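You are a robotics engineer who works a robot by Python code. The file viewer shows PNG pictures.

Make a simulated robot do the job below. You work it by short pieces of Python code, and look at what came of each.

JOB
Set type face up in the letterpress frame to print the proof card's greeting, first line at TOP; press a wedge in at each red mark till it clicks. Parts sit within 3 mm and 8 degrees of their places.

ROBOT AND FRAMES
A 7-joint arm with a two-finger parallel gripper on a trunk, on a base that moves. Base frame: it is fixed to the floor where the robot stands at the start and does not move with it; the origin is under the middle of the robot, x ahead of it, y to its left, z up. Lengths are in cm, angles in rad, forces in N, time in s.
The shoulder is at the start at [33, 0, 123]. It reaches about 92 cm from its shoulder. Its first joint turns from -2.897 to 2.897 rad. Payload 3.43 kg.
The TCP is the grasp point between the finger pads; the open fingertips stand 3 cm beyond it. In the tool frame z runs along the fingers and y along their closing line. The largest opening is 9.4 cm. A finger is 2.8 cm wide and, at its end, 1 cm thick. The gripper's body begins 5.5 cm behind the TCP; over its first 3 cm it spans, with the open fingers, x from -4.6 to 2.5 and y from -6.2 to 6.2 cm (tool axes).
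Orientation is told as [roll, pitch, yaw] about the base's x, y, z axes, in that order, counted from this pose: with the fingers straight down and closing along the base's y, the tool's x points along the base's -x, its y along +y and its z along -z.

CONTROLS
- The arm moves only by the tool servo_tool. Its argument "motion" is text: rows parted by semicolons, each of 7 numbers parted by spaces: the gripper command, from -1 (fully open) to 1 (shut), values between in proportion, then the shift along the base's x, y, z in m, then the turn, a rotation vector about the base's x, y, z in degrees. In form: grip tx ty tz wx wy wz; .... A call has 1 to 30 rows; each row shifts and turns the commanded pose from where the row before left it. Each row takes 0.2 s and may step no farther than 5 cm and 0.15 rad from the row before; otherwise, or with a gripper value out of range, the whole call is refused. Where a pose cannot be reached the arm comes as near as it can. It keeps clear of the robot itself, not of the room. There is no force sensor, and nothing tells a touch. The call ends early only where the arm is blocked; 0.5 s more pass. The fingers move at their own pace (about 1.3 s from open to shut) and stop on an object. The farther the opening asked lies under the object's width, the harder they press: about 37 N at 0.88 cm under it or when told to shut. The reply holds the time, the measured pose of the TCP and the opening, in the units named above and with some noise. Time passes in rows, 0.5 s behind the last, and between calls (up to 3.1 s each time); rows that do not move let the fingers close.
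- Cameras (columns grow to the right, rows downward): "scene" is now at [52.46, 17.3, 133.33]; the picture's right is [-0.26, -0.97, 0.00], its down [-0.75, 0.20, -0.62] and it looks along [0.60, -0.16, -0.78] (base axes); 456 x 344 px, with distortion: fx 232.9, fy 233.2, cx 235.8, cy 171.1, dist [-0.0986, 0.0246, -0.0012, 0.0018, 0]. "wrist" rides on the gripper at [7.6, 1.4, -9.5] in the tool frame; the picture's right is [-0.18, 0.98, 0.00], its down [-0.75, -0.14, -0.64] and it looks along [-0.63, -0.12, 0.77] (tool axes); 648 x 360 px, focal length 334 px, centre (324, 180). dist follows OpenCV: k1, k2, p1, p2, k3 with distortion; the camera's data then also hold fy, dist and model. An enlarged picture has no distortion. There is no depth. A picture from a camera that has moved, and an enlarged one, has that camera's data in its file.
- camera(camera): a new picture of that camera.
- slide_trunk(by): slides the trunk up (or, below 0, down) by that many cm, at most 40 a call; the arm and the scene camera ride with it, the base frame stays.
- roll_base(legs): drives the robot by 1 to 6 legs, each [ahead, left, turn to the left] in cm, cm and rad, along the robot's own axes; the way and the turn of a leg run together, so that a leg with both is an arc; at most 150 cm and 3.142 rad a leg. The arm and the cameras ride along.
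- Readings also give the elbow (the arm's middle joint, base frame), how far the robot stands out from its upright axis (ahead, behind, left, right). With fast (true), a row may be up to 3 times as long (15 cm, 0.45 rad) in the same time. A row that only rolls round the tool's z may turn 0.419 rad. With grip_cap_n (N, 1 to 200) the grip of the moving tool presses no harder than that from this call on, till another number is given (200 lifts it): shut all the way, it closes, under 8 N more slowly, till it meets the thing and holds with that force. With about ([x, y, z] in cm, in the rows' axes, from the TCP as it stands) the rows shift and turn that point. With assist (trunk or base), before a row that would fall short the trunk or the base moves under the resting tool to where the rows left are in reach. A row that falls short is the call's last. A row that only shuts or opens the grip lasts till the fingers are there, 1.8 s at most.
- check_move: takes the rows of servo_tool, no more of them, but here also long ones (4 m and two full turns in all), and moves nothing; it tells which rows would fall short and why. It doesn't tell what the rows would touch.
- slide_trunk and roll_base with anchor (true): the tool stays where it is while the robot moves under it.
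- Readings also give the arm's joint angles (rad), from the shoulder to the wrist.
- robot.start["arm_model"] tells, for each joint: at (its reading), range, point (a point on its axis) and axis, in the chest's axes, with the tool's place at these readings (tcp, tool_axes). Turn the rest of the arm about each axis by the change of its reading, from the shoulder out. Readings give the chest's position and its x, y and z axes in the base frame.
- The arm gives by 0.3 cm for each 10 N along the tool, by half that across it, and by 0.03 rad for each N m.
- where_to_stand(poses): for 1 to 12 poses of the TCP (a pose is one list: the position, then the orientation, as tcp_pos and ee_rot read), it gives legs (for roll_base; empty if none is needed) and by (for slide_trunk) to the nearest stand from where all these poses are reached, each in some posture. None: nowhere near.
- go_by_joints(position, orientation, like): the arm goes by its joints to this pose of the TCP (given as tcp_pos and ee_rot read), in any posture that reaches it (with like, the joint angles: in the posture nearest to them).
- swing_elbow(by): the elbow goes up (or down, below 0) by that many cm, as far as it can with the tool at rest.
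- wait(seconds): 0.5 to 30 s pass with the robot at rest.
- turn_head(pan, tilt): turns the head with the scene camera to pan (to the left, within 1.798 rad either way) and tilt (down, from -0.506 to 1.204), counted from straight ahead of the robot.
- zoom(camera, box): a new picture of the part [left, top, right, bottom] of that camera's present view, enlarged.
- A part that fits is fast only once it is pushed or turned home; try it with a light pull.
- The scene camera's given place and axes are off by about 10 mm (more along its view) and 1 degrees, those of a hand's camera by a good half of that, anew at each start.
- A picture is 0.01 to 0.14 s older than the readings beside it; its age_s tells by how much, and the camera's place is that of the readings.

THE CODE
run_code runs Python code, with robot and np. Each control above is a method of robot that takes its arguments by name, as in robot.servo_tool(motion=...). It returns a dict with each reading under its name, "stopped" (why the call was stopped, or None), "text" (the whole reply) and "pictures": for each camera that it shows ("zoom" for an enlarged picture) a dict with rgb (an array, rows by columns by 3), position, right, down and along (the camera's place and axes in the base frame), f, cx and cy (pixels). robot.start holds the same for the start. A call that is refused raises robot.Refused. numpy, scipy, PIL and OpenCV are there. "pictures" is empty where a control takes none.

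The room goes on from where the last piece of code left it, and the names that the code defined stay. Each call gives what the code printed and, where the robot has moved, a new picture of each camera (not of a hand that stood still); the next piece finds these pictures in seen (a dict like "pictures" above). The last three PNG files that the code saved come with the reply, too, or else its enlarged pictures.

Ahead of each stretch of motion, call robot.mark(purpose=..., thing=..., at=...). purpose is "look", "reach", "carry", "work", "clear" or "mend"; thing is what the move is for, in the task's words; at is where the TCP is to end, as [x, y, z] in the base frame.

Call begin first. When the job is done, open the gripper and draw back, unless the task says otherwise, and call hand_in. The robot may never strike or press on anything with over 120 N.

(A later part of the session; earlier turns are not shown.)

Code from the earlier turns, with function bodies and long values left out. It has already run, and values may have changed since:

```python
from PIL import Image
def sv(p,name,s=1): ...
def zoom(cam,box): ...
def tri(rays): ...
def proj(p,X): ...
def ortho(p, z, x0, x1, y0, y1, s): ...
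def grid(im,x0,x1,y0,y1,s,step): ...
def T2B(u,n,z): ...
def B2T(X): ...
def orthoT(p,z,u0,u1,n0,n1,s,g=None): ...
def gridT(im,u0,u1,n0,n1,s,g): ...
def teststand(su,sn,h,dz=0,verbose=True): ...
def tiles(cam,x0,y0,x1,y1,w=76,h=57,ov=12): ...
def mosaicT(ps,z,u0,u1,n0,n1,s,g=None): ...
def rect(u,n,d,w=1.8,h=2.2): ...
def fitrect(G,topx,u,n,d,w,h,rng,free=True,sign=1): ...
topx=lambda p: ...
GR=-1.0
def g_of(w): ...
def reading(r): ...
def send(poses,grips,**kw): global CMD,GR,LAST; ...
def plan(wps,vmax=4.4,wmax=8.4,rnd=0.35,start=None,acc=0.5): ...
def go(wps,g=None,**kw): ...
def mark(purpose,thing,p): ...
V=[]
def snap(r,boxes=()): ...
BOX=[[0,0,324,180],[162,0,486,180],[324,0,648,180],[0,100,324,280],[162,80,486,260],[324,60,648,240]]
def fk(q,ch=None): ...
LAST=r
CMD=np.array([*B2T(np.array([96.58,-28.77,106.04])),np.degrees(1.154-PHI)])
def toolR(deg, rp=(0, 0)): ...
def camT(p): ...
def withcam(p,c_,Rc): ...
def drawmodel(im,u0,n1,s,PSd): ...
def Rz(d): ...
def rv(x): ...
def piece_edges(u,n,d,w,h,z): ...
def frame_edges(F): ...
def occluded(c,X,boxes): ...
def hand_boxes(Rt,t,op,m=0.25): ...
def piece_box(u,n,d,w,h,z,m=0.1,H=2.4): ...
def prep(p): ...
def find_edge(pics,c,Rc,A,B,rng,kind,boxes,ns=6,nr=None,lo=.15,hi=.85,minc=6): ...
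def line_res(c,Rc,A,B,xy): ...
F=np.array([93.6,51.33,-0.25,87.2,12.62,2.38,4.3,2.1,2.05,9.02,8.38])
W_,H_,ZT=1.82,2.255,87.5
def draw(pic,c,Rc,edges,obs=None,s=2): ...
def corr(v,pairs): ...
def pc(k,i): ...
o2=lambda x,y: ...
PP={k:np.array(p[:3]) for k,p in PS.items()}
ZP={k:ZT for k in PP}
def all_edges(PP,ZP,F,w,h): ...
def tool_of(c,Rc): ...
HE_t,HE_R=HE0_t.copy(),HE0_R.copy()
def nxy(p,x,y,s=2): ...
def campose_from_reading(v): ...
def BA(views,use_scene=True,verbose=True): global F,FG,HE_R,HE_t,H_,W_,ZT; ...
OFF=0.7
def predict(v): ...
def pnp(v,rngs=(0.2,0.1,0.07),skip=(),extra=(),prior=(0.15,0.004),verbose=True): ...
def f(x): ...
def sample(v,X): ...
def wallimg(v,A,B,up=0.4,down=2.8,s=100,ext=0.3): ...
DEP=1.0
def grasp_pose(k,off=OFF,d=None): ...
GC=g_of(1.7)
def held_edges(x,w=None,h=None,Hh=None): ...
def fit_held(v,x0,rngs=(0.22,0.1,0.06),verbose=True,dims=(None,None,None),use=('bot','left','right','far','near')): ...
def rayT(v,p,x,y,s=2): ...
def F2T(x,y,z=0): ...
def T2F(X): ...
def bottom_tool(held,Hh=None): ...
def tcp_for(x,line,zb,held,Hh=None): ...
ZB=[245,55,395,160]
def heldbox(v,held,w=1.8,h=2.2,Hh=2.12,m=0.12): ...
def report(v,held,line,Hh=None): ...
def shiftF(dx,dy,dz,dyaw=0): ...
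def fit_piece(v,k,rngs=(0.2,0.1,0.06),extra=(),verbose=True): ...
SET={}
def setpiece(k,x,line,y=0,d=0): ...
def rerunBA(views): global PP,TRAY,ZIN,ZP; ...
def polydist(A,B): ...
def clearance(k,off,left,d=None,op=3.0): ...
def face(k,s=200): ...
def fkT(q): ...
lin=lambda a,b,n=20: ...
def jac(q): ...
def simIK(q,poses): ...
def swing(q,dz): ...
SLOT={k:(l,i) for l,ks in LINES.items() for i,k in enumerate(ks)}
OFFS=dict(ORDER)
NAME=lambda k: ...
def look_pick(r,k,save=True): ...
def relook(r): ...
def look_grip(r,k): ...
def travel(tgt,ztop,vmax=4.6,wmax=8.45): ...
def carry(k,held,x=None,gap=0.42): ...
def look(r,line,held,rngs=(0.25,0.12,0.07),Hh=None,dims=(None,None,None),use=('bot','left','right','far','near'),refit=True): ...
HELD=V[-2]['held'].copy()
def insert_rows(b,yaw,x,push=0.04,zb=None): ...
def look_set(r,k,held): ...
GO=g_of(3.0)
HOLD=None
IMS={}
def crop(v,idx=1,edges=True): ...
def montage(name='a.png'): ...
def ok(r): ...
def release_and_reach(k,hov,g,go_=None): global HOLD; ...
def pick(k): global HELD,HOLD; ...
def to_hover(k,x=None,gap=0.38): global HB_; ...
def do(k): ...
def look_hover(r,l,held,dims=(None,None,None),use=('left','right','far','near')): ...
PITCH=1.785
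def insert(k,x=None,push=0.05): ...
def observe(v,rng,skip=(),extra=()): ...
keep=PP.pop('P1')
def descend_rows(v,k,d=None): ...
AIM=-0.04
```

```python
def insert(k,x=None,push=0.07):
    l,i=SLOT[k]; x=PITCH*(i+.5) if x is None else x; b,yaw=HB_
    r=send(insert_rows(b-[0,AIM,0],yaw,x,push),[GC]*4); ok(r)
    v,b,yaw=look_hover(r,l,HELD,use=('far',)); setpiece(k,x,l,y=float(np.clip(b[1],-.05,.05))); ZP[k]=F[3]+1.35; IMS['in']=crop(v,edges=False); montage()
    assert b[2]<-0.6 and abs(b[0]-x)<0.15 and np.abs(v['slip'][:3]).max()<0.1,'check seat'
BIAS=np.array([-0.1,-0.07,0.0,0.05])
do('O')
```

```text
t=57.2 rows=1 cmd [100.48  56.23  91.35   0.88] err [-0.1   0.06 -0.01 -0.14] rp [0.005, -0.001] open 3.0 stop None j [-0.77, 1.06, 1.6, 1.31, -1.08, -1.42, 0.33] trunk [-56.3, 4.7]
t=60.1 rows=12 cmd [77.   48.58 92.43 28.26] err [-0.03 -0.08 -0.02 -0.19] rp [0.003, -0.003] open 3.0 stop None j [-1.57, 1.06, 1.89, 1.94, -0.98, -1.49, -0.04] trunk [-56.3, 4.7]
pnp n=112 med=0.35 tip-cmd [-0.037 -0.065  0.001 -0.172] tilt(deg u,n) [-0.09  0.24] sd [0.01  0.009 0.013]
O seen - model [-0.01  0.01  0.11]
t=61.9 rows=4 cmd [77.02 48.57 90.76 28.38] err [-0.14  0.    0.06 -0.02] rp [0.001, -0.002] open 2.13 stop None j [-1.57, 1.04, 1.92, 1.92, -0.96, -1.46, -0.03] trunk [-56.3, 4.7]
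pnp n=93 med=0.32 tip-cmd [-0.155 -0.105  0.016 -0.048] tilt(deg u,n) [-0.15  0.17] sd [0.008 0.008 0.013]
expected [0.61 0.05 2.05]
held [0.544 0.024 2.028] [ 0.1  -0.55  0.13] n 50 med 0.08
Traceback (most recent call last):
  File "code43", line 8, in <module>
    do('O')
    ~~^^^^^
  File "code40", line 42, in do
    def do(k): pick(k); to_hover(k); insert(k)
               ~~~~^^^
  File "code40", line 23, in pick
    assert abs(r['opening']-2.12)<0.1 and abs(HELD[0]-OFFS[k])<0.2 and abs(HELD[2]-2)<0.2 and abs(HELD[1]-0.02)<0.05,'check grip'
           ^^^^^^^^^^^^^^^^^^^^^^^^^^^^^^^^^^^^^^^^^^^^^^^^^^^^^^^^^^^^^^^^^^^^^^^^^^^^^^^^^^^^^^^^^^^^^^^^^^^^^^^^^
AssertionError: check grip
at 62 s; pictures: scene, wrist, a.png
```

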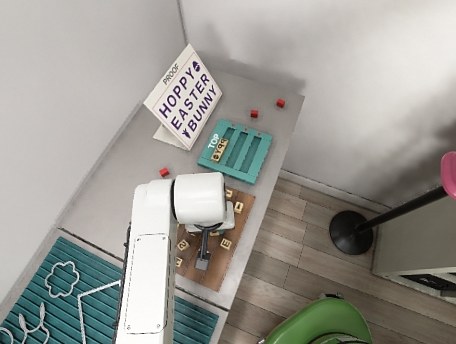

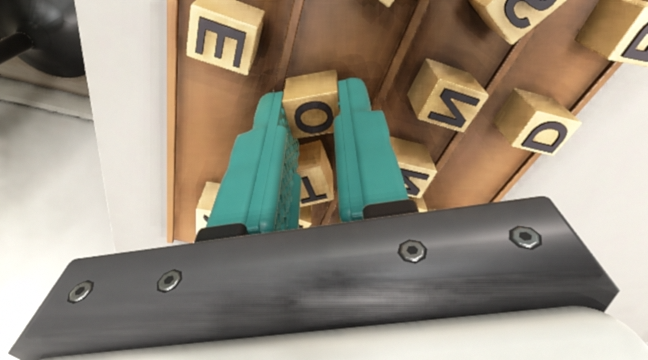

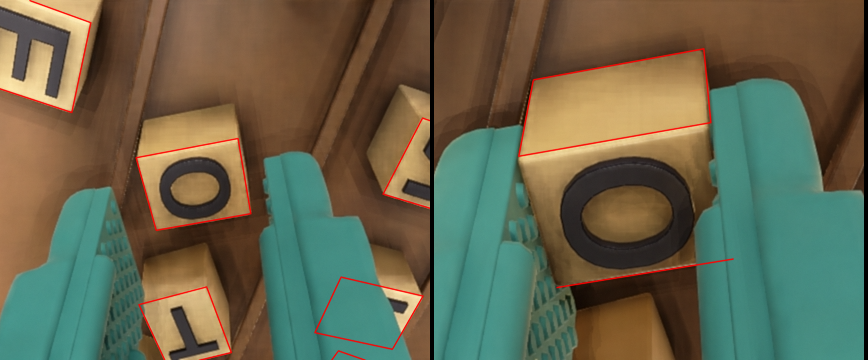

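```python
to_hover('O'); insert('O')
for k in('H','Y1','N1','B','carrot','R','S','A','E2'): OFFS[k]=0.85
```

```text
t=64.9 rows=12 cmd [102.7   56.22  92.51   0.77] err [-0.07 -0.37 -0.16 -0.2 ] rp [0.002, -0.005] open 2.13 stop None j [-0.7, 1.07, 1.57, 1.26, -1.09, -1.43, 0.33] trunk [-56.3, 4.7]
[85.84, -3.73, 119.39]
pnp n=129 med=0.40 tip-cmd [ 0.056 -0.175 -0.21  -0.209] tilt(deg u,n) [0.4  0.04] sd [0.009 0.007 0.013]
bottom centre in channel [ 8.576 -0.104  0.136] yaw -0.39 lean [ 0.95 -0.07]
top x 8.540; slip [ 0.02  0.01 -0.03]; P2 at [ 4.51 -0.  ] turn -0.1; P1 at [6.25 0.05] turn -0.1
t=65.9 rows=4 cmd [102.12  56.28  91.63   1.09] err [ 0.07 -0.07 -0.09  0.06] rp [-0.001, -0.007] open 2.13 stop None j [-0.72, 1.06, 1.57, 1.26, -1.08, -1.41, 0.33] trunk [-56.3, 4.7]
pnp n=125 med=0.57 tip-cmd [ 0.122 -0.084 -0.108 -0.17 ] tilt(deg u,n) [0.32 0.01] sd [0.011 0.007 0.014]
bottom centre in channel [ 8.063  0.046 -0.637] yaw -0.04 lean [ 0.87 -0.09]
top x 8.031; slip [0. 0. 0.]; P2 at [4.48 0.  ] turn 0.2; P1 at [6.24 0.04] turn 0.1
at 66 s; pictures: scene, wrist, a.png
```

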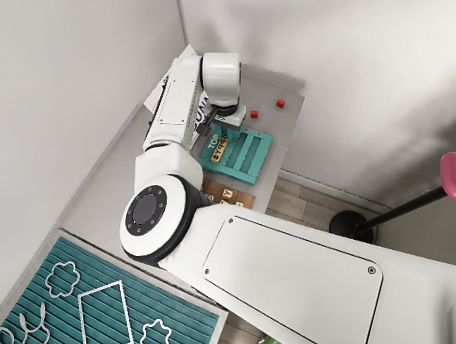

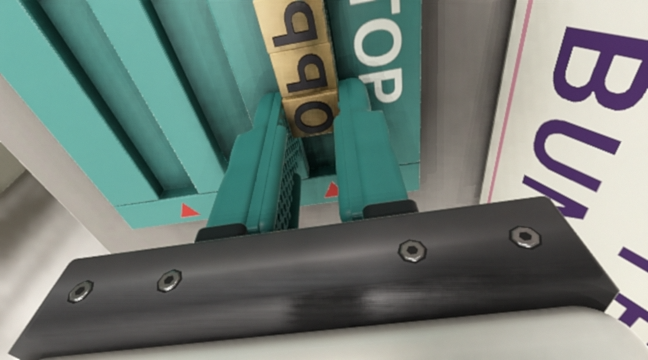

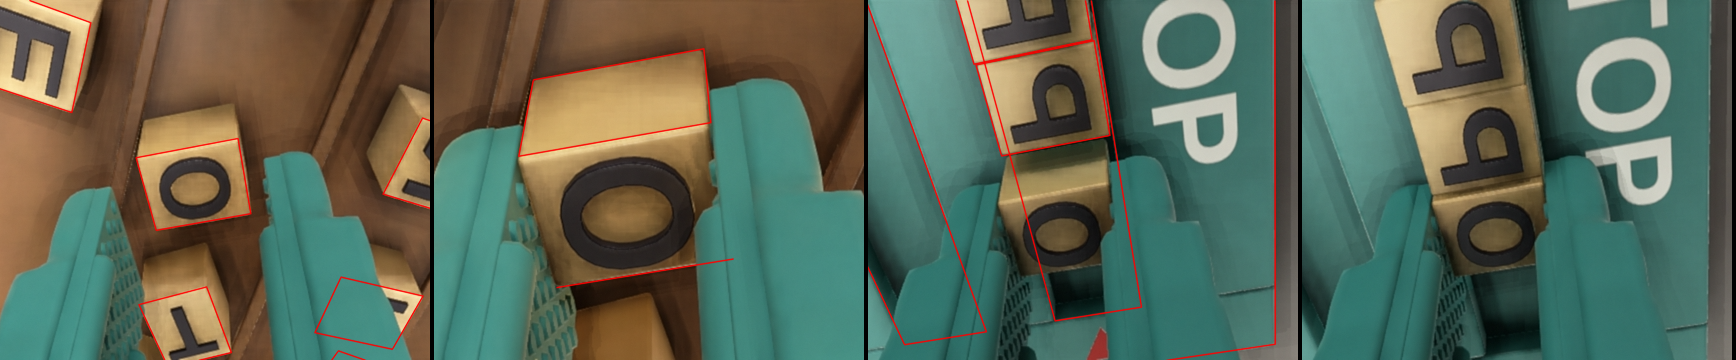

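```python
FLOOR=-0.79; SEAT=None
def release_and_reach(k,hov,g,go_=None):
    global HOLD
    go_=GO if go_ is None else go_
    if HOLD is not None:
        mark('clear',NAME(HOLD) if HOLD in SLOT else 'wedge',CMD)
        pre=[shiftF(*SEAT)] if SEAT is not None else []
        r=send(pre+[pre[0] if pre else CMD.copy()],[GR]*len(pre)+[go_]); ok(r); HOLD=None
    ps=travel(hov,93.9); mark('reach',NAME(k) if k in SLOT else 'wedge',g); r=send(ps,[go_]*len(ps)); ok(r); return r
def insert(k,x=None,push=0.07):
    global SEAT
    l,i=SLOT[k]; x=PITCH*(i+.5) if x is None else x; b,yaw=HB_; e=V[-1]['eff']-V[-1]['cmd']
    dn=float(np.clip(0.05-0.4*(e[1]+0.11),0.0,0.08)); dz=-0.5*e[2]-0.05
    r=send(insert_rows(b+[0,dn,0],yaw,x,push,zb=FLOOR-dz),[GC]*4); ok(r)
    v,b,yaw=look_hover(r,l,HELD,use=('far',)); setpiece(k,x,l,y=float(np.clip(b[1],-.05,.05))); ZP[k]=F[3]+1.35; IMS['in']=crop(v,edges=False); montage()
    SEAT=(min(0,x-b[0]),0,min(0,FLOOR-b[2])) if (b[2]>FLOOR+0.09 or b[0]>x+0.07) else None
    assert b[2]<-0.55 and abs(b[0]-x)<0.15 and np.abs(v['slip'][:3]).max()<0.1,'check seat'
def pick(k):
    global HELD,HOLD
    IMS.clear(); g=grasp_pose(k,OFFS[k]); r=release_and_reach(k,g+[0,0,1.7,0],g)
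    v=look_pick(r,k,save=False); IMS['hover']=crop(v); montage()
    x=fit_piece(v,k,rngs=(0.1,0.06)); assert len(v['obs'])>25 and np.all(abs(v['eff']-v['cmd'])<[.5,.5,.4,1.5]) and np.linalg.norm((x-PP[k])[:2])<0.08,'check hover'
    grip(k,v)
def grip(k,v):
    global HELD,HOLD
    ps=descend_rows(v,k); r=send(ps+[ps[-1]],[GO]*3+[GC]); ok(r); HOLD=k
    v,HELD=look_grip(r,k); IMS['grip']=draw(v['z'][-1],HE_t,HE_R,[e[:2] for e in held_edges(HELD).values()],None,1)[:,110:540]; montage()
    assert abs(r['opening']-2.12)<0.1 and abs(HELD[0]-OFFS[k])<0.3 and (OFFS[k]<0 or HELD[0]>0.52) and abs(HELD[2]-2)<0.2 and abs(HELD[1]-0.02)<0.05,'check grip'
def descend_rows(v,k,d=None):
    g=grasp_pose(k,OFFS[k],d); tgt=g-((v['eff']-v['cmd'])*[.7,.9,.6,.7]+[-.03,.04,-.02,0]); D=tgt-CMD
    return [CMD+D*[.9,.9,.3,.9],CMD+D*[1,1,.8,1],tgt]
SEAT=(0,-0.02,-0.14); BIAS=np.array([-0.03,-0.09,-0.1,-0.05])
do('H')
```

```text
t=66.8 rows=2 cmd [102.12  56.26  91.49   1.09] err [-0.06 -0.16 -0.14  0.  ] rp [-0.003, 0.002] open 3.0 stop None j [-0.72, 1.06, 1.57, 1.25, -1.08, -1.42, 0.34] trunk [-56.3, 4.7]
t=70.1 rows=14 cmd [67.23 53.22 92.43  1.61] err [-0.21 -0.01 -0.01 -0.01] rp [0.001, -0.006] open 3.0 stop None j [-1.72, 1.18, 1.91, 1.81, -1.1, -1.35, 0.69] trunk [-56.3, 4.7]
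pnp n=59 med=0.38 tip-cmd [-0.031 -0.127 -0.022  0.094] tilt(deg u,n) [0.07 0.17] sd [0.016 0.016 0.025]
H seen - model [ 0.05  0.01 -0.63]
t=71.7 rows=4 cmd [67.28 53.3  90.76  1.55] err [ 0.03 -0.02 -0.17  0.06] rp [0.001, -0.006] open 2.12 stop None j [-1.72, 1.16, 1.93, 1.78, -1.08, -1.33, 0.7] trunk [-56.3, 4.7]
pnp n=46 med=0.43 tip-cmd [ 0.053 -0.134 -0.108 -0.003] tilt(deg u,n) [0.18 0.21] sd [0.019 0.014 0.033]
expected [0.95 0.07 1.92]
held [0.922 0.025 1.98 ] [ 0.12 -0.64  0.21] n 47 med 0.11
t=75.1 rows=15 cmd [104.79  56.27  92.56   0.87] err [-0.04 -0.01 -0.08 -0.18] rp [0.005, -0.003] open 2.12 stop None j [-0.64, 1.08, 1.53, 1.21, -1.09, -1.43, 0.33] trunk [-56.3, 4.7]
[87.67, -4.9, 119.16]
pnp n=113 med=0.36 tip-cmd [-0.056 -0.016 -0.109 -0.182] tilt(deg u,n) [0.32 0.23] sd [0.01  0.007 0.015]
bottom centre in channel [10.178  0.081  0.337] yaw -0.34 lean [0.96 0.1 ]
top x 10.143; slip [ 0.    0.01 -0.  ]; P1 at [6.3  0.04] turn 0.1; O at [8.04 0.05] turn -0.0
t=76.1 rows=4 cmd [104.4   56.17  91.42   1.14] err [ 0.08 -0.05 -0.05 -0.11] rp [0.008, -0.002] open 2.12 stop None j [-0.65, 1.06, 1.54, 1.2, -1.08, -1.41, 0.32] trunk [-56.3, 4.7]
pnp n=114 med=0.42 tip-cmd [ 0.016 -0.015  0.024  0.052] tilt(deg u,n) [0.34 0.31] sd [0.011 0.007 0.014]
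bottom centre in channel [ 9.856 -0.019 -0.672] yaw 0.17 lean [0.98 0.19]
top x 9.819; slip [0. 0. 0.]; P1 at [6.27 0.04] turn 0.3; O at [8.04 0.05] turn -0.1
at 76 s; pictures: scene, wrist, a.png
```

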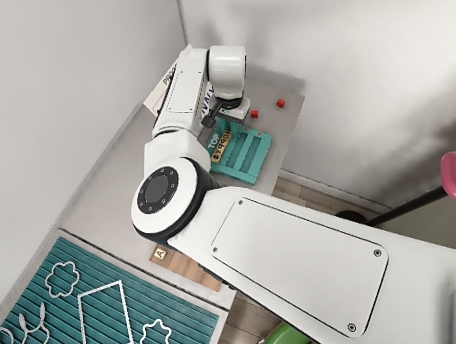

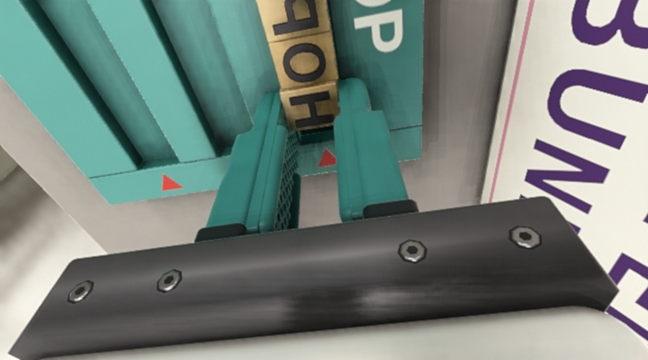

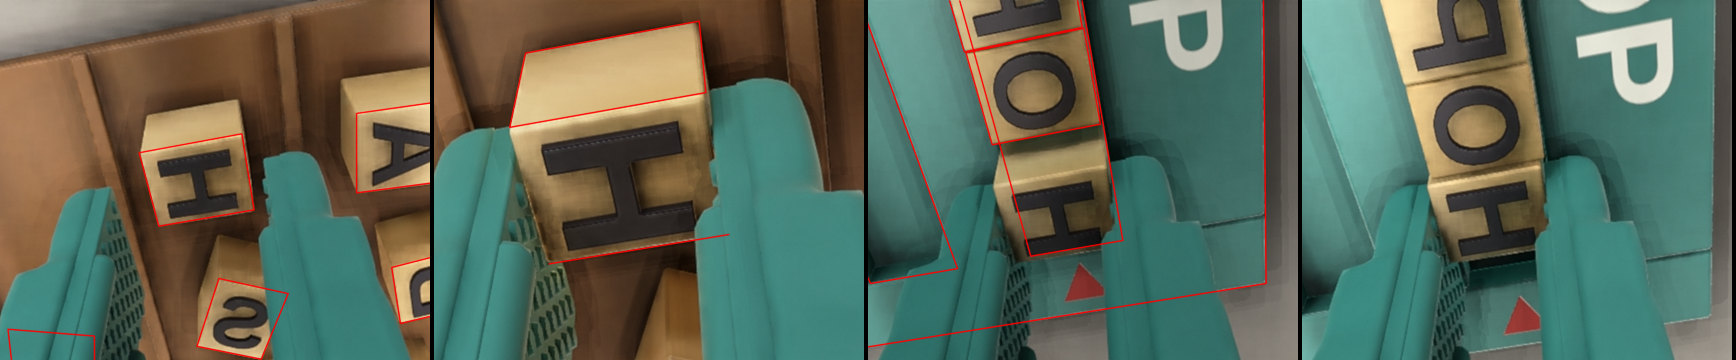

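```python
print(SEAT); FLOOR=-0.80
BIAS=np.array([-0.08,-0.08,-0.08,-0.1])
pick('Y1'); to_hover('Y1',gap=0.35); insert('Y1',push=0.05)
```

```text
(np.float64(-0.0019231496080038823), 0, np.float64(-0.11813508756439095))
t=77.0 rows=2 cmd [104.39  56.17  91.3    1.14] err [-0.13 -0.21  0.01 -0.05] rp [0.001, -0.002] open 2.99 stop None j [-0.65, 1.06, 1.54, 1.2, -1.08, -1.41, 0.33] trunk [-56.3, 4.7]
t=79.7 rows=11 cmd [87.27 49.04 92.43  3.13] err [-0.14  0.03  0.22 -0.44] rp [-0.001, -0.002] open 2.99 stop None j [-1.23, 1.06, 1.82, 1.82, -1.02, -1.48, 0.2] trunk [-56.3, 4.7]
pnp n=100 med=0.33 tip-cmd [-0.075  0.006  0.13  -0.387] tilt(deg u,n) [0.18 0.21] sd [0.008 0.009 0.011]
Y1 seen - model [-0.01  0.   -0.03]
t=81.7 rows=4 cmd [87.36 48.99 90.67  3.4 ] err [-0.07 -0.02  0.08 -0.19] rp [0.001, -0.002] open 2.12 stop None j [-1.23, 1.04, 1.84, 1.79, -0.99, -1.46, 0.21] trunk [-56.3, 4.7]
pnp n=77 med=0.20 tip-cmd [-0.046 -0.071  0.071 -0.167] tilt(deg u,n) [0.36 0.14] sd [0.007 0.007 0.012]
expected [0.87 0.12 2.01]
held [0.832 0.015 1.989] [ 0.2  -0.46  0.03] n 50 med 0.11
t=83.9 rows=9 cmd [95.92 47.75 92.55  0.92] err [ 0.04 -0.15  0.01 -0.35] rp [0.002, 0.002] open 2.12 stop None j [-0.96, 1.02, 1.72, 1.7, -1.01, -1.51, 0.13] trunk [-56.3, 4.7]
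[78.68, -0.53, 117.09]
pnp n=145 med=0.63 tip-cmd [ 0.059  0.009  0.097 -0.601] tilt(deg u,n) [-0.04 -0.22] sd [0.012 0.009 0.014]
bottom centre in channel [1.382 0.09  0.527] yaw -0.53 lean [ 0.42 -0.43]
top x 1.366; slip [-0.    0.   -0.01]
t=84.9 rows=4 cmd [95.4  47.65 91.31  1.34] err [ 0.07 -0.01 -0.01 -0.37] rp [0.006, -0.003] open 2.12 stop None j [-0.98, 1.0, 1.74, 1.69, -0.98, -1.49, 0.13] trunk [-56.3, 4.7]
pnp n=116 med=0.68 tip-cmd [ 0.112  0.038  0.061 -0.563] tilt(deg u,n) [ 0.02 -0.04] sd [0.011 0.008 0.012]
bottom centre in channel [ 0.913  0.023 -0.749] yaw -0.07 lean [ 0.48 -0.24]
top x 0.895; slip [-0.  0. -0.]
at 85 s; pictures: scene, wrist, a.png
```

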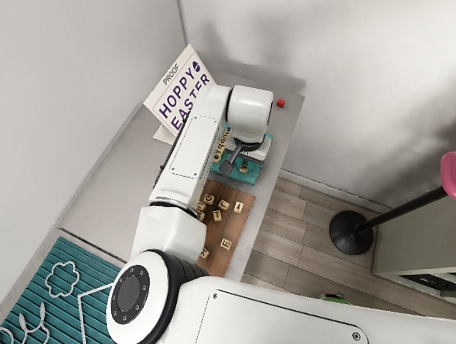

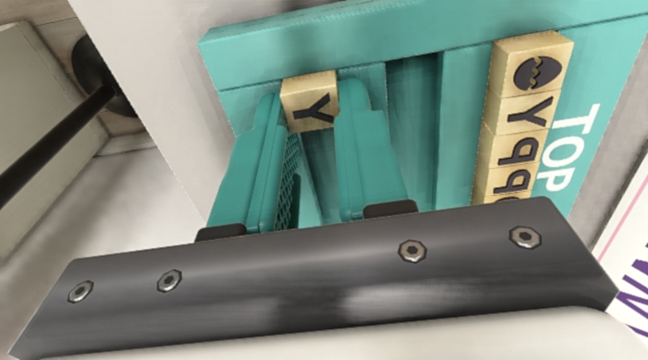

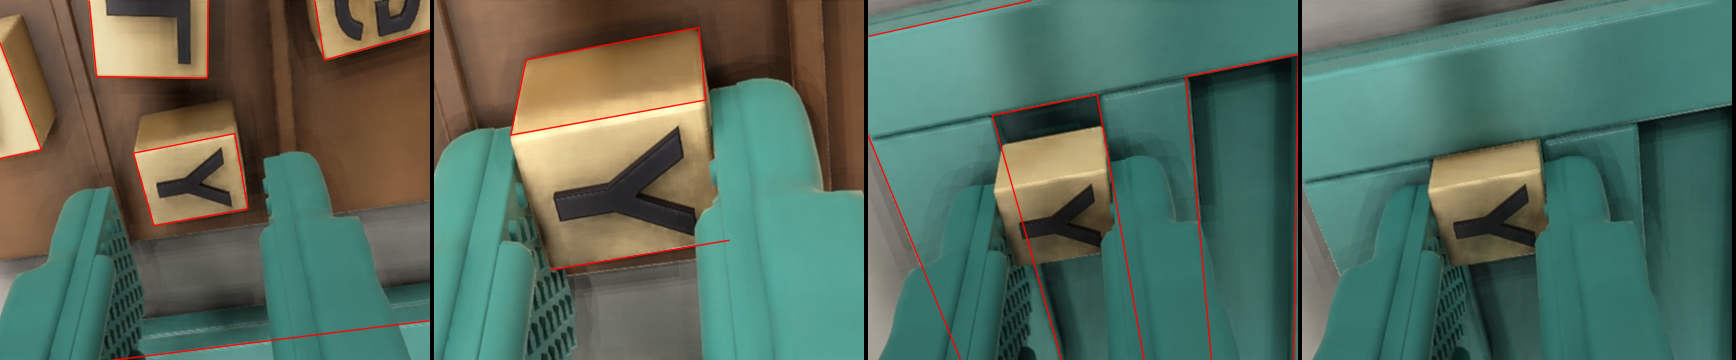

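```python
BIAS=np.array([0.04,0.0,0.04,-0.4]); OFFS['N2']=-0.25
def look_grip(r,k):
    v=snap(r,BOX+[ZB]); predict(v); pnp(v,rngs=(0.25,0.12,0.07),skip=(k,),extra=[piece_box(*PP[k],W_,H_,ZT)],prior=(0.2,0.005))
    x0=np.r_[v['Rt'].T@(np.r_[PP[k][:2],ZT]-v['t']),0,0,0]; print('expected',x0[:3]); x0[1]=0.02
    return v,fit_held(v,x0,use=('bot','left','right','far','near') if OFFS[k]>0 else ('bot','left','far','near'))
def to_hover(k,x=None,gap=0.38):
    global HB_
    l,i=SLOT[k]; r=carry(k,HELD,x,gap); ok(r); v,b,yaw=look_hover(r,l,HELD,use=('left','far','near')); IMS['over']=crop(v); montage(); HB_=(b,yaw)
    assert len(v['obs'])>35 and abs(b[1])<0.3 and 0.08<b[2]<0.7 and abs(yaw)<1.5 and np.abs(v['slip'][:3]).max()<0.07,'check hover at channel'
pick('N2')
XN=PITCH*1.5+(1.37-0.89-HELD[0])+0.3; print(XN)
to_hover('N2',x=XN,gap=0.1)
```

```text
t=85.7 rows=1 cmd [95.4  47.65 91.31  1.34] err [-0.09  0.03  0.01 -0.37] rp [0.002, 0.001] open 3.01 stop None j [-0.98, 1.01, 1.74, 1.69, -0.99, -1.49, 0.13] trunk [-56.3, 4.7]
t=88.3 rows=11 cmd [78.12 53.37 92.43  2.26] err [ 0.01 -0.11 -0.11 -0.37] rp [0.004, -0.002] open 3.01 stop None j [-1.44, 1.13, 1.86, 1.78, -1.07, -1.4, 0.45] trunk [-56.3, 4.7]
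pnp n=93 med=0.28 tip-cmd [-0.005 -0.141 -0.002 -0.25 ] tilt(deg u,n) [-0.09  0.31] sd [0.009 0.01  0.012]
N2 seen - model [-0.    0.   -0.57]
t=90.6 rows=4 cmd [78.15 53.45 90.75  2.44] err [-0.04 -0.13 -0.04 -0.03] rp [0.001, 0.002] open 2.09 stop None j [-1.44, 1.1, 1.88, 1.75, -1.05, -1.38, 0.46] trunk [-56.3, 4.7]
pnp n=65 med=0.30 tip-cmd [ 0.001 -0.17  -0.025  0.069] tilt(deg u,n) [-0.08  0.27] sd [0.007 0.007 0.011]
expected [-0.22  0.09  2.  ]
held [-0.262  0.01   2.037] [ 0.09 -0.46  0.04] n 32 med 0.11
3.7194796728792383
t=93.4 rows=11 cmd [97.28 47.69 92.48  1.22] err [-0.03 -0.18 -0.01 -0.25] rp [0.003, -0.006] open 2.09 stop None j [-0.92, 1.02, 1.7, 1.67, -1.01, -1.5, 0.11] trunk [-56.3, 4.7]
[79.35, -0.83, 116.73]
pnp n=160 med=0.71 tip-cmd [ 0.032 -0.081  0.035 -0.485] tilt(deg u,n) [ 0.41 -0.12] sd [0.012 0.008 0.014]
bottom centre in channel [ 3.819 -0.084  0.347] yaw -0.12 lean [ 0.87 -0.22]
top x 3.787; slip [ 0. -0. -0.]; Y1 at [0.9  0.02] turn -0.0
at 93 s; pictures: scene, wrist, a.png
```

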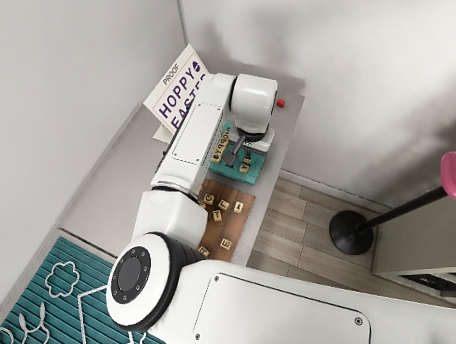

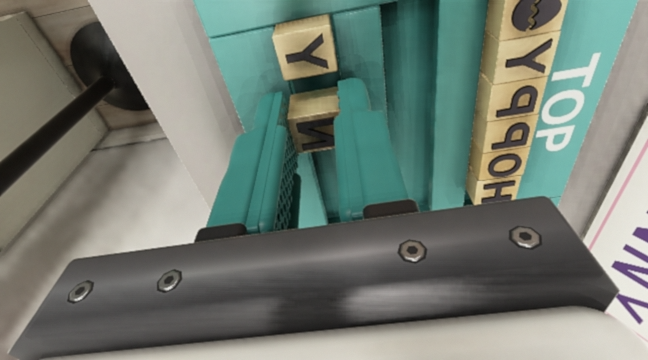

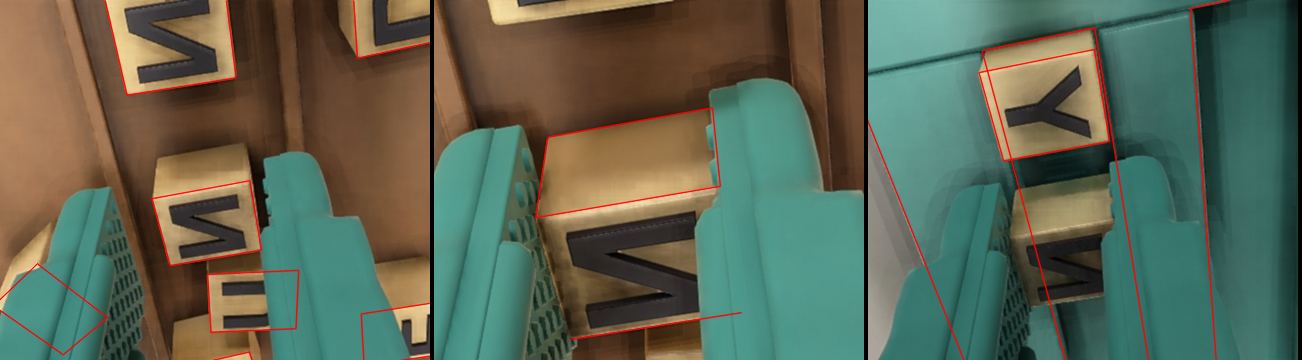

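```python
def insert(k,x=None,push=0.07,pushed=None):
    global SEAT
    l,i=SLOT[k]; x=PITCH*(i+.5) if x is None else x; b,yaw=HB_; e=V[-1]['eff']-V[-1]['cmd']-BIAS
    dn=float(np.clip(0.03-0.4*e[1],-0.01,0.08)); dz=-0.5*e[2]
    rows=insert_rows(b+[0,dn,0],yaw,x,push,zb=FLOOR-dz)
    if pushed:   # down first, then slide along the floor, pushing the loose neighbour home
        D=rows[-1]-CMD; rows=[rows[0],np.r_[CMD[:2]+(rows[0][:2]-CMD[:2]),rows[1][2:]]]
        a_=rows[1].copy(); e_=CMD+D
        for s,zz in((.12,.10),(.5,.08),(.88,.06),(1,0)): rows.append(np.r_[a_[:2]+(e_[:2]-a_[:2])*s,e_[2]+zz,e_[3]])
    r=send(rows,[GC]*len(rows)); ok(r)
    if pushed: setpiece(pushed,PITCH*(i-.5),l); ZP[pushed]=F[3]+1.35
    v,b,yaw=look_hover(r,l,HELD,use=('far',)); setpiece(k,x,l,y=float(np.clip(b[1],-.05,.05))); ZP[k]=F[3]+1.35; IMS['in']=crop(v,edges=False); montage()
    SEAT=(min(0,x-b[0]),0,min(0,FLOOR-b[2])) if (b[2]>FLOOR+0.09 or b[0]>x+0.07) else None
    assert b[2]<-0.55 and abs(b[0]-x)<0.18 and np.abs(v['slip'][:3]).max()<0.1,'check seat'
insert('N2',x=XN,push=0.03); montage('b.png')
pick('N1'); to_hover('N1',x=XN+PITCH,gap=0.38)
```

```text
t=94.5 rows=4 cmd [97.19 47.72 91.32  1.32] err [-0.28  0.02 -0.08 -0.46] rp [0.004, -0.004] open 2.09 stop None j [-0.93, 1.01, 1.72, 1.65, -0.99, -1.48, 0.12] trunk [-56.3, 4.7]
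pnp n=147 med=0.69 tip-cmd [-0.158  0.033  0.045 -0.562] tilt(deg u,n) [-0.05  0.02] sd [0.011 0.007 0.013]
bottom centre in channel [ 3.524  0.057 -0.805] yaw -0.10 lean [ 0.42 -0.07]
top x 3.508; slip [-0.  0. -0.]; Y1 at [0.89 0.01] turn 0.1
Traceback (most recent call last):
  File "code48", line 16, in <module>
    insert('N2',x=XN,push=0.03); montage('b.png')
    ~~~~~~^^^^^^^^^^^^^^^^^^^^^
  File "code48", line 15, in insert
    assert b[2]<-0.55 and abs(b[0]-x)<0.18 and np.abs(v['slip'][:3]).max()<0.1,'check seat'
           ^^^^^^^^^^^^^^^^^^^^^^^^^^^^^^^^^^^^^^^^^^^^^^^^^^^^^^^^^^^^^^^^^^^
AssertionError: check seat
at 94 s; pictures: scene, wrist, a.png
```

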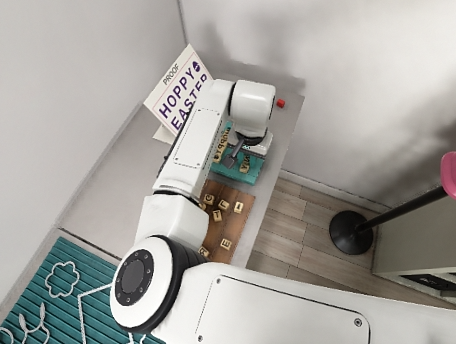

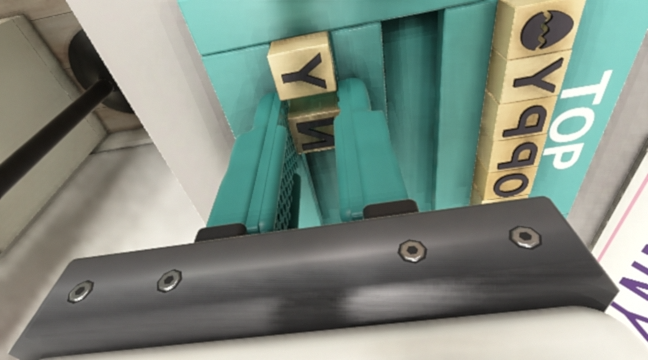

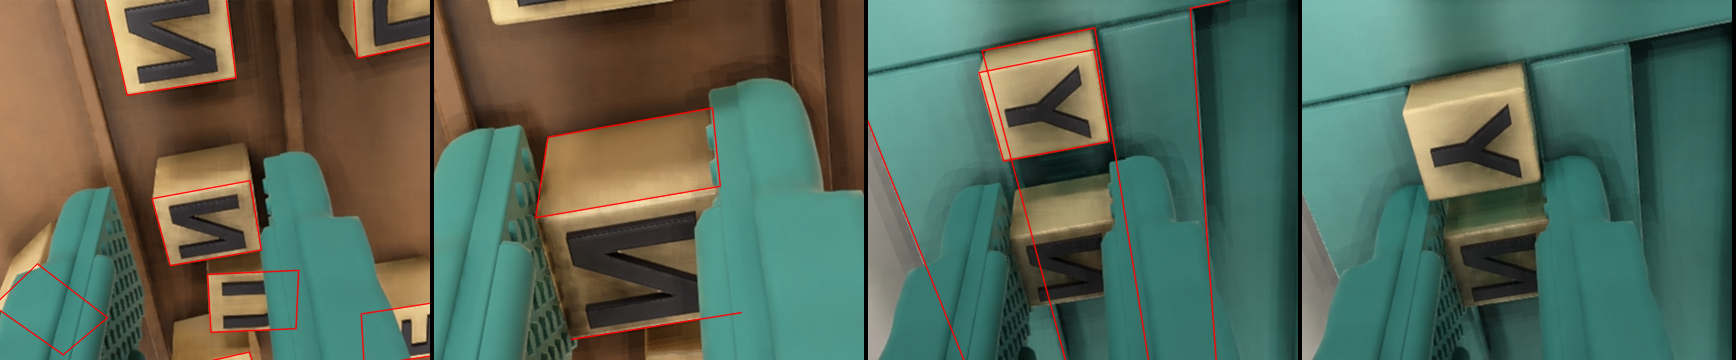

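```python
XN=3.51; setpiece('N2',XN,2,0.04); ZP['N2']=F[3]+1.35; print(SEAT)
pick('N1'); to_hover('N1',x=XN+PITCH,gap=0.42)
```

```text
None
t=95.2 rows=1 cmd [97.19 47.72 91.32  1.32] err [-0.14 -0.05  0.02 -0.46] rp [0.004, -0.004] open 3.05 stop None j [-0.93, 1.01, 1.72, 1.65, -1.0, -1.49, 0.12] trunk [-56.3, 4.7]
t=97.9 rows=11 cmd [75.23 53.32 92.43  0.07] err [-0.05  0.08 -0.04 -0.24] rp [0.003, -0.001] open 3.05 stop None j [-1.52, 1.16, 1.89, 1.8, -1.08, -1.38, 0.53] trunk [-56.3, 4.7]
pnp n=86 med=0.31 tip-cmd [-0.075 -0.091  0.017 -0.09 ] tilt(deg u,n) [0.   0.28] sd [0.013 0.009 0.012]
N1 seen - model [-0.01  0.01  0.01]
t=100.0 rows=4 cmd [75.31 53.36 90.74  0.13] err [-0.21  0.06  0.03 -0.07] rp [0.002, 0.0] open 2.11 stop None j [-1.52, 1.13, 1.91, 1.77, -1.06, -1.36, 0.55] trunk [-56.3, 4.7]
pnp n=68 med=0.27 tip-cmd [-0.167 -0.063  0.035 -0.113] tilt(deg u,n) [-0.03  0.21] sd [0.01  0.008 0.013]
expected [0.77 0.02 2.05]
held [0.742 0.015 2.081] [ 0.31 -0.43 -0.09] n 50 med 0.13
t=102.8 rows=12 cmd [100.19  47.74  92.52   1.22] err [ 0.15 -0.13  0.15 -0.25] rp [0.002, -0.002] open 2.11 stop None j [-0.82, 1.03, 1.67, 1.6, -1.03, -1.5, 0.09] trunk [-56.3, 4.7]
[82.29, -2.39, 117.2]
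pnp n=157 med=0.75 tip-cmd [ 0.057  0.007  0.157 -0.187] tilt(deg u,n) [-0.    0.17] sd [0.01  0.008 0.013]
bottom centre in channel [5.732 0.007 0.467] yaw 0.30 lean [ 0.43 -0.14]
top x 5.717; slip [0.   0.01 0.01]; N2 at [3.51 0.06] turn 0.1
at 103 s; pictures: scene, wrist, a.png
```

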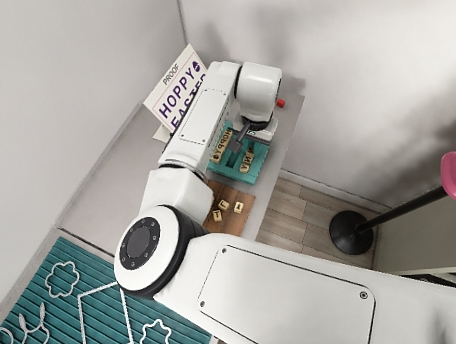

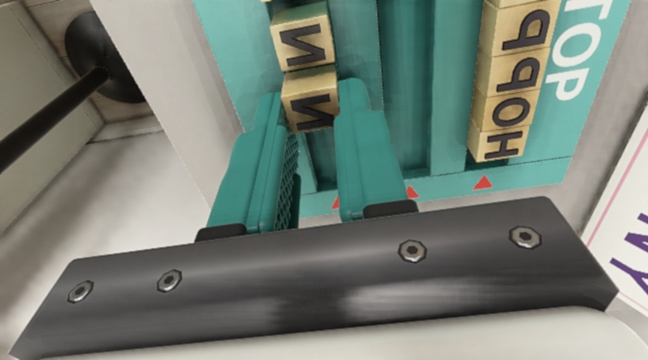

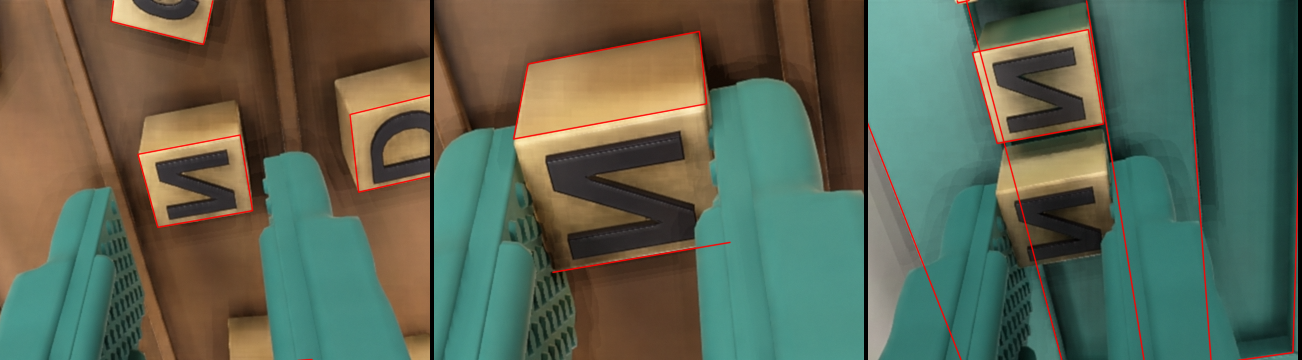

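```python
insert('N1',push=0.05,pushed='N2')
sv(zoom('wrist',[200,0,440,170]),'b.png',1.5)
```

```text
t=104.2 rows=6 cmd [98.88 47.69 91.31  0.98] err [ 0.08 -0.09  0.08 -0.01] rp [0.005, -0.003] open 2.11 stop None j [-0.86, 1.02, 1.7, 1.61, -1.0, -1.48, 0.1] trunk [-56.3, 4.7]
pnp n=153 med=0.77 tip-cmd [ 0.123  0.038  0.105 -0.029] tilt(deg u,n) [-0.05  0.2 ] sd [0.011 0.007 0.012]
bottom centre in channel [ 4.494  0.005 -0.803] yaw 0.22 lean [ 0.38 -0.11]
top x 4.480; slip [ 0. -0.  0.]; Y1 at [0.94 0.01] turn 0.4; N2 at [2.71 0.06] turn 0.3
at 104 s; pictures: scene, wrist, a.png, b.png
```

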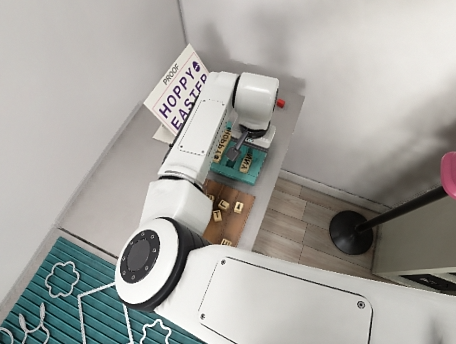

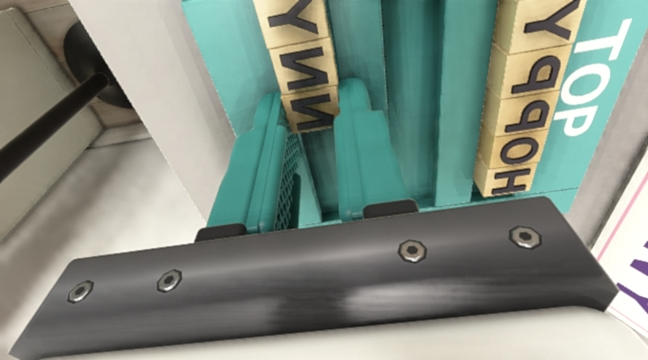

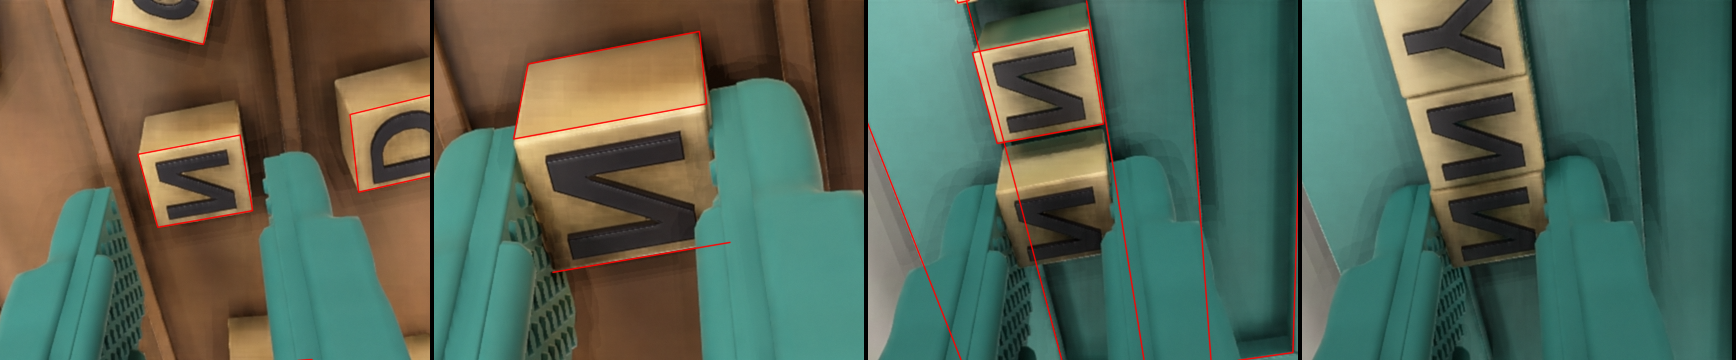

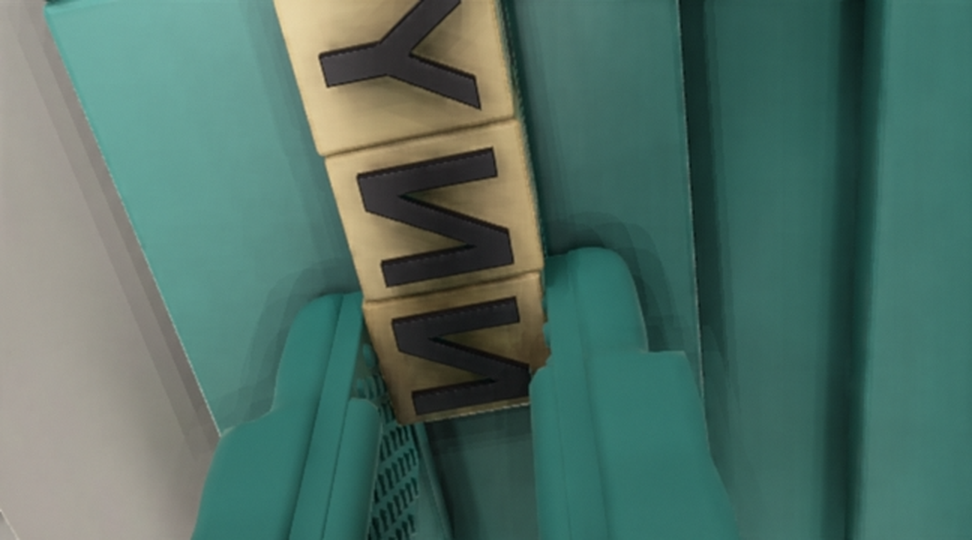

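```python
SIDE={'U':0.08}; OFFS['U']=0.78
def grasp_pose(k,off=OFF,d=None):
    u,n,d_=PP[k]; d=d_ if d is None else d
    xy=np.array([u,n])+Rz(d)[:2,:2]@[off,SIDE.get(k,0)]
    return np.array([*xy,ZT+3.0-DEP,d])
def dry(ps):
    rows=[];cur=CMD.copy()
    for p in ps: rows.append('0 %.5f %.5f %.5f 0 0 %.3f'%(*(T2B(*(p[:3]-cur[:3]))/100),p[3]-cur[3])); cur=p
    return robot.check_move(motion=';'.join(rows))['text']
g=grasp_pose('U',OFFS['U']); print(clearance('U',OFFS['U'],[j for j in PP if j not in SET])); t=dry(travel(g+[0,0,1.7,0],93.9)+[g]); print(t)
assert 'every row' in t
BIAS=np.array([0.03,0.0,0.08,-0.25])
do('U')
```

```text
(0.3, 'E1')
every row is in reach
t=105.0 rows=1 cmd [98.88 47.69 91.31  0.98] err [-0.   -0.13 -0.03 -0.06] rp [0.006, -0.003] open 3.02 stop None j [-0.87, 1.01, 1.7, 1.61, -1.0, -1.48, 0.1] trunk [-56.3, 4.7]
t=110.8 rows=27 cmd [ 79.89  54.15  92.43 173.94] err [-0.    0.09  0.16  0.01] rp [0.003, 0.003] open 3.02 stop None j [-1.5, 0.7, 1.49, 1.79, -0.73, -1.79, -2.27] trunk [-56.3, 4.7]
pnp n=101 med=0.25 tip-cmd [-0.054 -0.062  0.12   0.238] tilt(deg u,n) [ 0.03 -0.25] sd [0.009 0.01  0.013]
U seen - model [-0.02  0.01 -0.21]
t=113.0 rows=4 cmd [ 79.95  54.17  90.68 173.78] err [-0.03  0.05  0.05 -0.28] rp [0.003, 0.002] open 2.13 stop None j [-1.5, 0.69, 1.51, 1.75, -0.7, -1.75, -2.24] trunk [-56.3, 4.7]
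pnp n=88 med=0.25 tip-cmd [-0.006 -0.026  0.077 -0.119] tilt(deg u,n) [-0.02 -0.35] sd [0.008 0.008 0.012]
expected [ 0.72 -0.08  2.02]
held [0.708 0.025 2.   ] [ 0.17 -0.66  0.08] n 38 med 0.13
t=119.0 rows=27 cmd [101.07  47.74  92.4    1.07] err [ 0.22  0.02 -0.06 -0.15] rp [0.002, -0.001] open 2.13 stop None j [-0.77, 1.12, 1.75, 1.56, -1.11, -1.4, 0.04] trunk [-56.3, 4.7]
[84.44, -2.01, 119.67]
pnp n=151 med=0.65 tip-cmd [ 0.157  0.053 -0.087 -0.086] tilt(deg u,n) [-0.03  0.07] sd [0.01  0.007 0.012]
bottom centre in channel [6.755 0.05  0.183] yaw 0.08 lean [ 0.63 -0.1 ]
top x 6.731; slip [-0.    0.    0.01]; N2 at [2.73 0.05] turn 0.2; N1 at [ 4.47 -0.  ] turn 0.0
t=120.0 rows=4 cmd [100.51  47.67  91.33   1.  ] err [ 0.11  0.19 -0.15 -0.09] rp [0.005, -0.004] open 2.13 stop None j [-0.78, 1.1, 1.76, 1.56, -1.09, -1.39, 0.05] trunk [-56.3, 4.7]
pnp n=150 med=0.73 tip-cmd [0.189 0.053 0.04  0.172] tilt(deg u,n) [-0.18  0.15] sd [0.01  0.006 0.015]
bottom centre in channel [ 6.23  -0.01  -0.764] yaw 0.28 lean [ 0.48 -0.02]
top x 6.212; slip [-0.  0. -0.]; N2 at [2.65 0.01] turn 0.3; N1 at [ 4.42 -0.04] turn -0.3
at 120 s; pictures: scene, wrist, a.png
```

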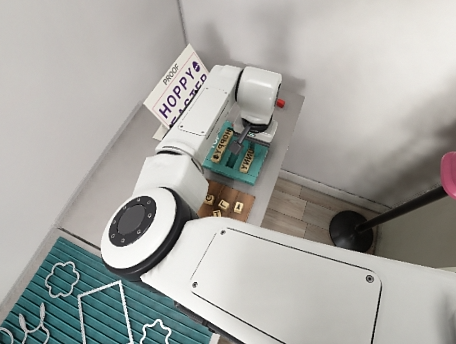

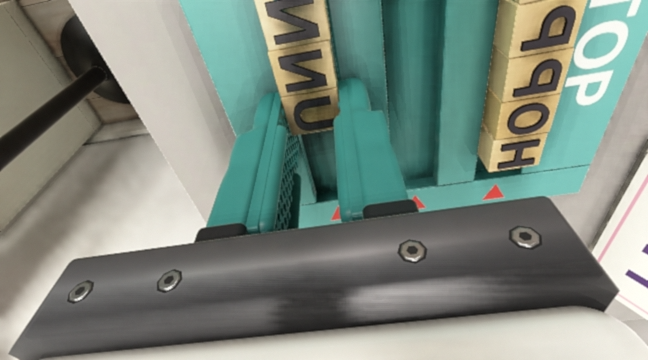

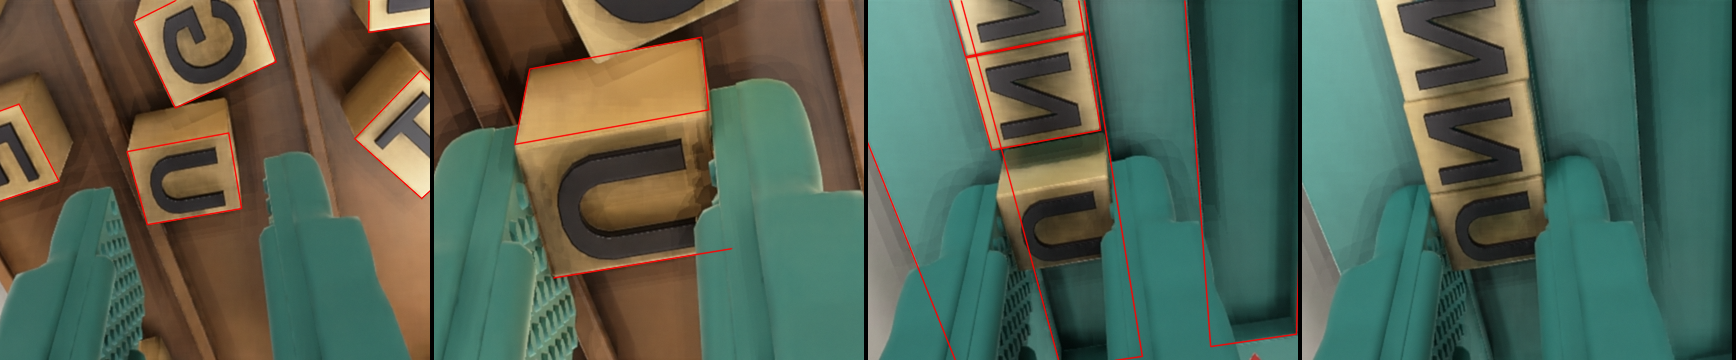

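```python
def elbow_ok(k):
    g=grasp_pose(k,OFFS[k]); Q=simIK(LAST['joint angles'],travel(g+[0,0,1.7,0],93.9)); print(k,'q2 max %.2f'%Q[:,1].max(),'q6 min %.2f'%Q[:,5].min()); return Q[:,1].max()<1.36
for k in('B','carrot','R','E1','T','S','A','E2'): elbow_ok(k)
assert elbow_ok('B'); BIAS=np.array([0.06,0.02,0.03,-0.2])
do('B')
```

```text
B q2 max 1.27 q6 min -1.43
carrot q2 max 1.13 q6 min -1.66
R q2 max 1.36 q6 min -1.43
E1 q2 max 1.22 q6 min -1.43
T q2 max 1.37 q6 min -1.43
S q2 max 1.14 q6 min -1.46
A q2 max 1.31 q6 min -1.43
E2 q2 max 1.13 q6 min -1.86
B q2 max 1.27 q6 min -1.43
t=120.8 rows=1 cmd [100.51  47.67  91.33   1.  ] err [-0.13  0.08 -0.1  -0.09] rp [0.005, -0.004] open 3.0 stop None j [-0.79, 1.1, 1.76, 1.56, -1.09, -1.39, 0.05] trunk [-56.3, 4.7]
t=123.9 rows=13 cmd [70.82 58.72 92.43  8.21] err [ 0.14  0.03  0.11 -0.02] rp [-0.001, 0.002] open 3.0 stop None j [-1.5, 1.26, 1.91, 1.62, -1.22, -1.26, 0.56] trunk [-56.3, 4.7]
pnp n=94 med=0.50 tip-cmd [ 0.103 -0.076 -0.005 -0.087] tilt(deg u,n) [-0.22 -0.05] sd [0.014 0.009 0.024]
B seen - model [ 0.06  0.01 -0.38]
t=125.6 rows=4 cmd [70.78 58.75 90.75  8.27] err [ 0.06  0.03  0.07 -0.08] rp [0.0, 0.002] open 2.12 stop None j [-1.49, 1.23, 1.92, 1.59, -1.2, -1.24, 0.57] trunk [-56.3, 4.7]
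pnp n=74 med=0.51 tip-cmd [ 0.065 -0.073 -0.006 -0.151] tilt(deg u,n) [-0.04  0.07] sd [0.015 0.011 0.028]
expected [0.87 0.05 2.02]
held [0.846 0.023 2.063] [ 0.22 -0.68 -0.11] n 48 med 0.12
t=128.8 rows=14 cmd [102.96  47.75  92.52   1.02] err [ 0.07  0.05 -0.01  0.24] rp [0.002, -0.002] open 2.12 stop None j [-0.72, 1.12, 1.73, 1.51, -1.13, -1.4, 0.04] trunk [-56.3, 4.7]
[86.04, -2.63, 120.11]
pnp n=141 med=0.68 tip-cmd [ 0.023  0.085 -0.067  0.316] tilt(deg u,n) [-0.08  0.17] sd [0.01  0.008 0.013]
bottom centre in channel [8.375 0.062 0.254] yaw 0.63 lean [ 0.61 -0.04]
top x 8.352; slip [-0.    0.    0.01]; N1 at [ 4.52 -0.01] turn 0.2; U at [ 6.25 -0.01] turn -0.2
t=129.8 rows=4 cmd [102.57  47.68  91.4    0.52] err [ 0.16  0.07 -0.07 -0.  ] rp [0.004, -0.001] open 2.12 stop None j [-0.72, 1.11, 1.74, 1.5, -1.11, -1.38, 0.05] trunk [-56.3, 4.7]
pnp n=143 med=0.69 tip-cmd [ 0.248  0.072  0.044 -0.014] tilt(deg u,n) [-0.09  0.37] sd [0.009 0.007 0.012]
bottom centre in channel [ 8.209 -0.004 -0.747] yaw -0.21 lean [0.6  0.15]
top x 8.187; slip [0. 0. 0.]; N1 at [ 4.51 -0.01] turn -0.0; U at [ 6.25 -0.  ] turn -0.1
at 130 s; pictures: scene, wrist, a.png
```

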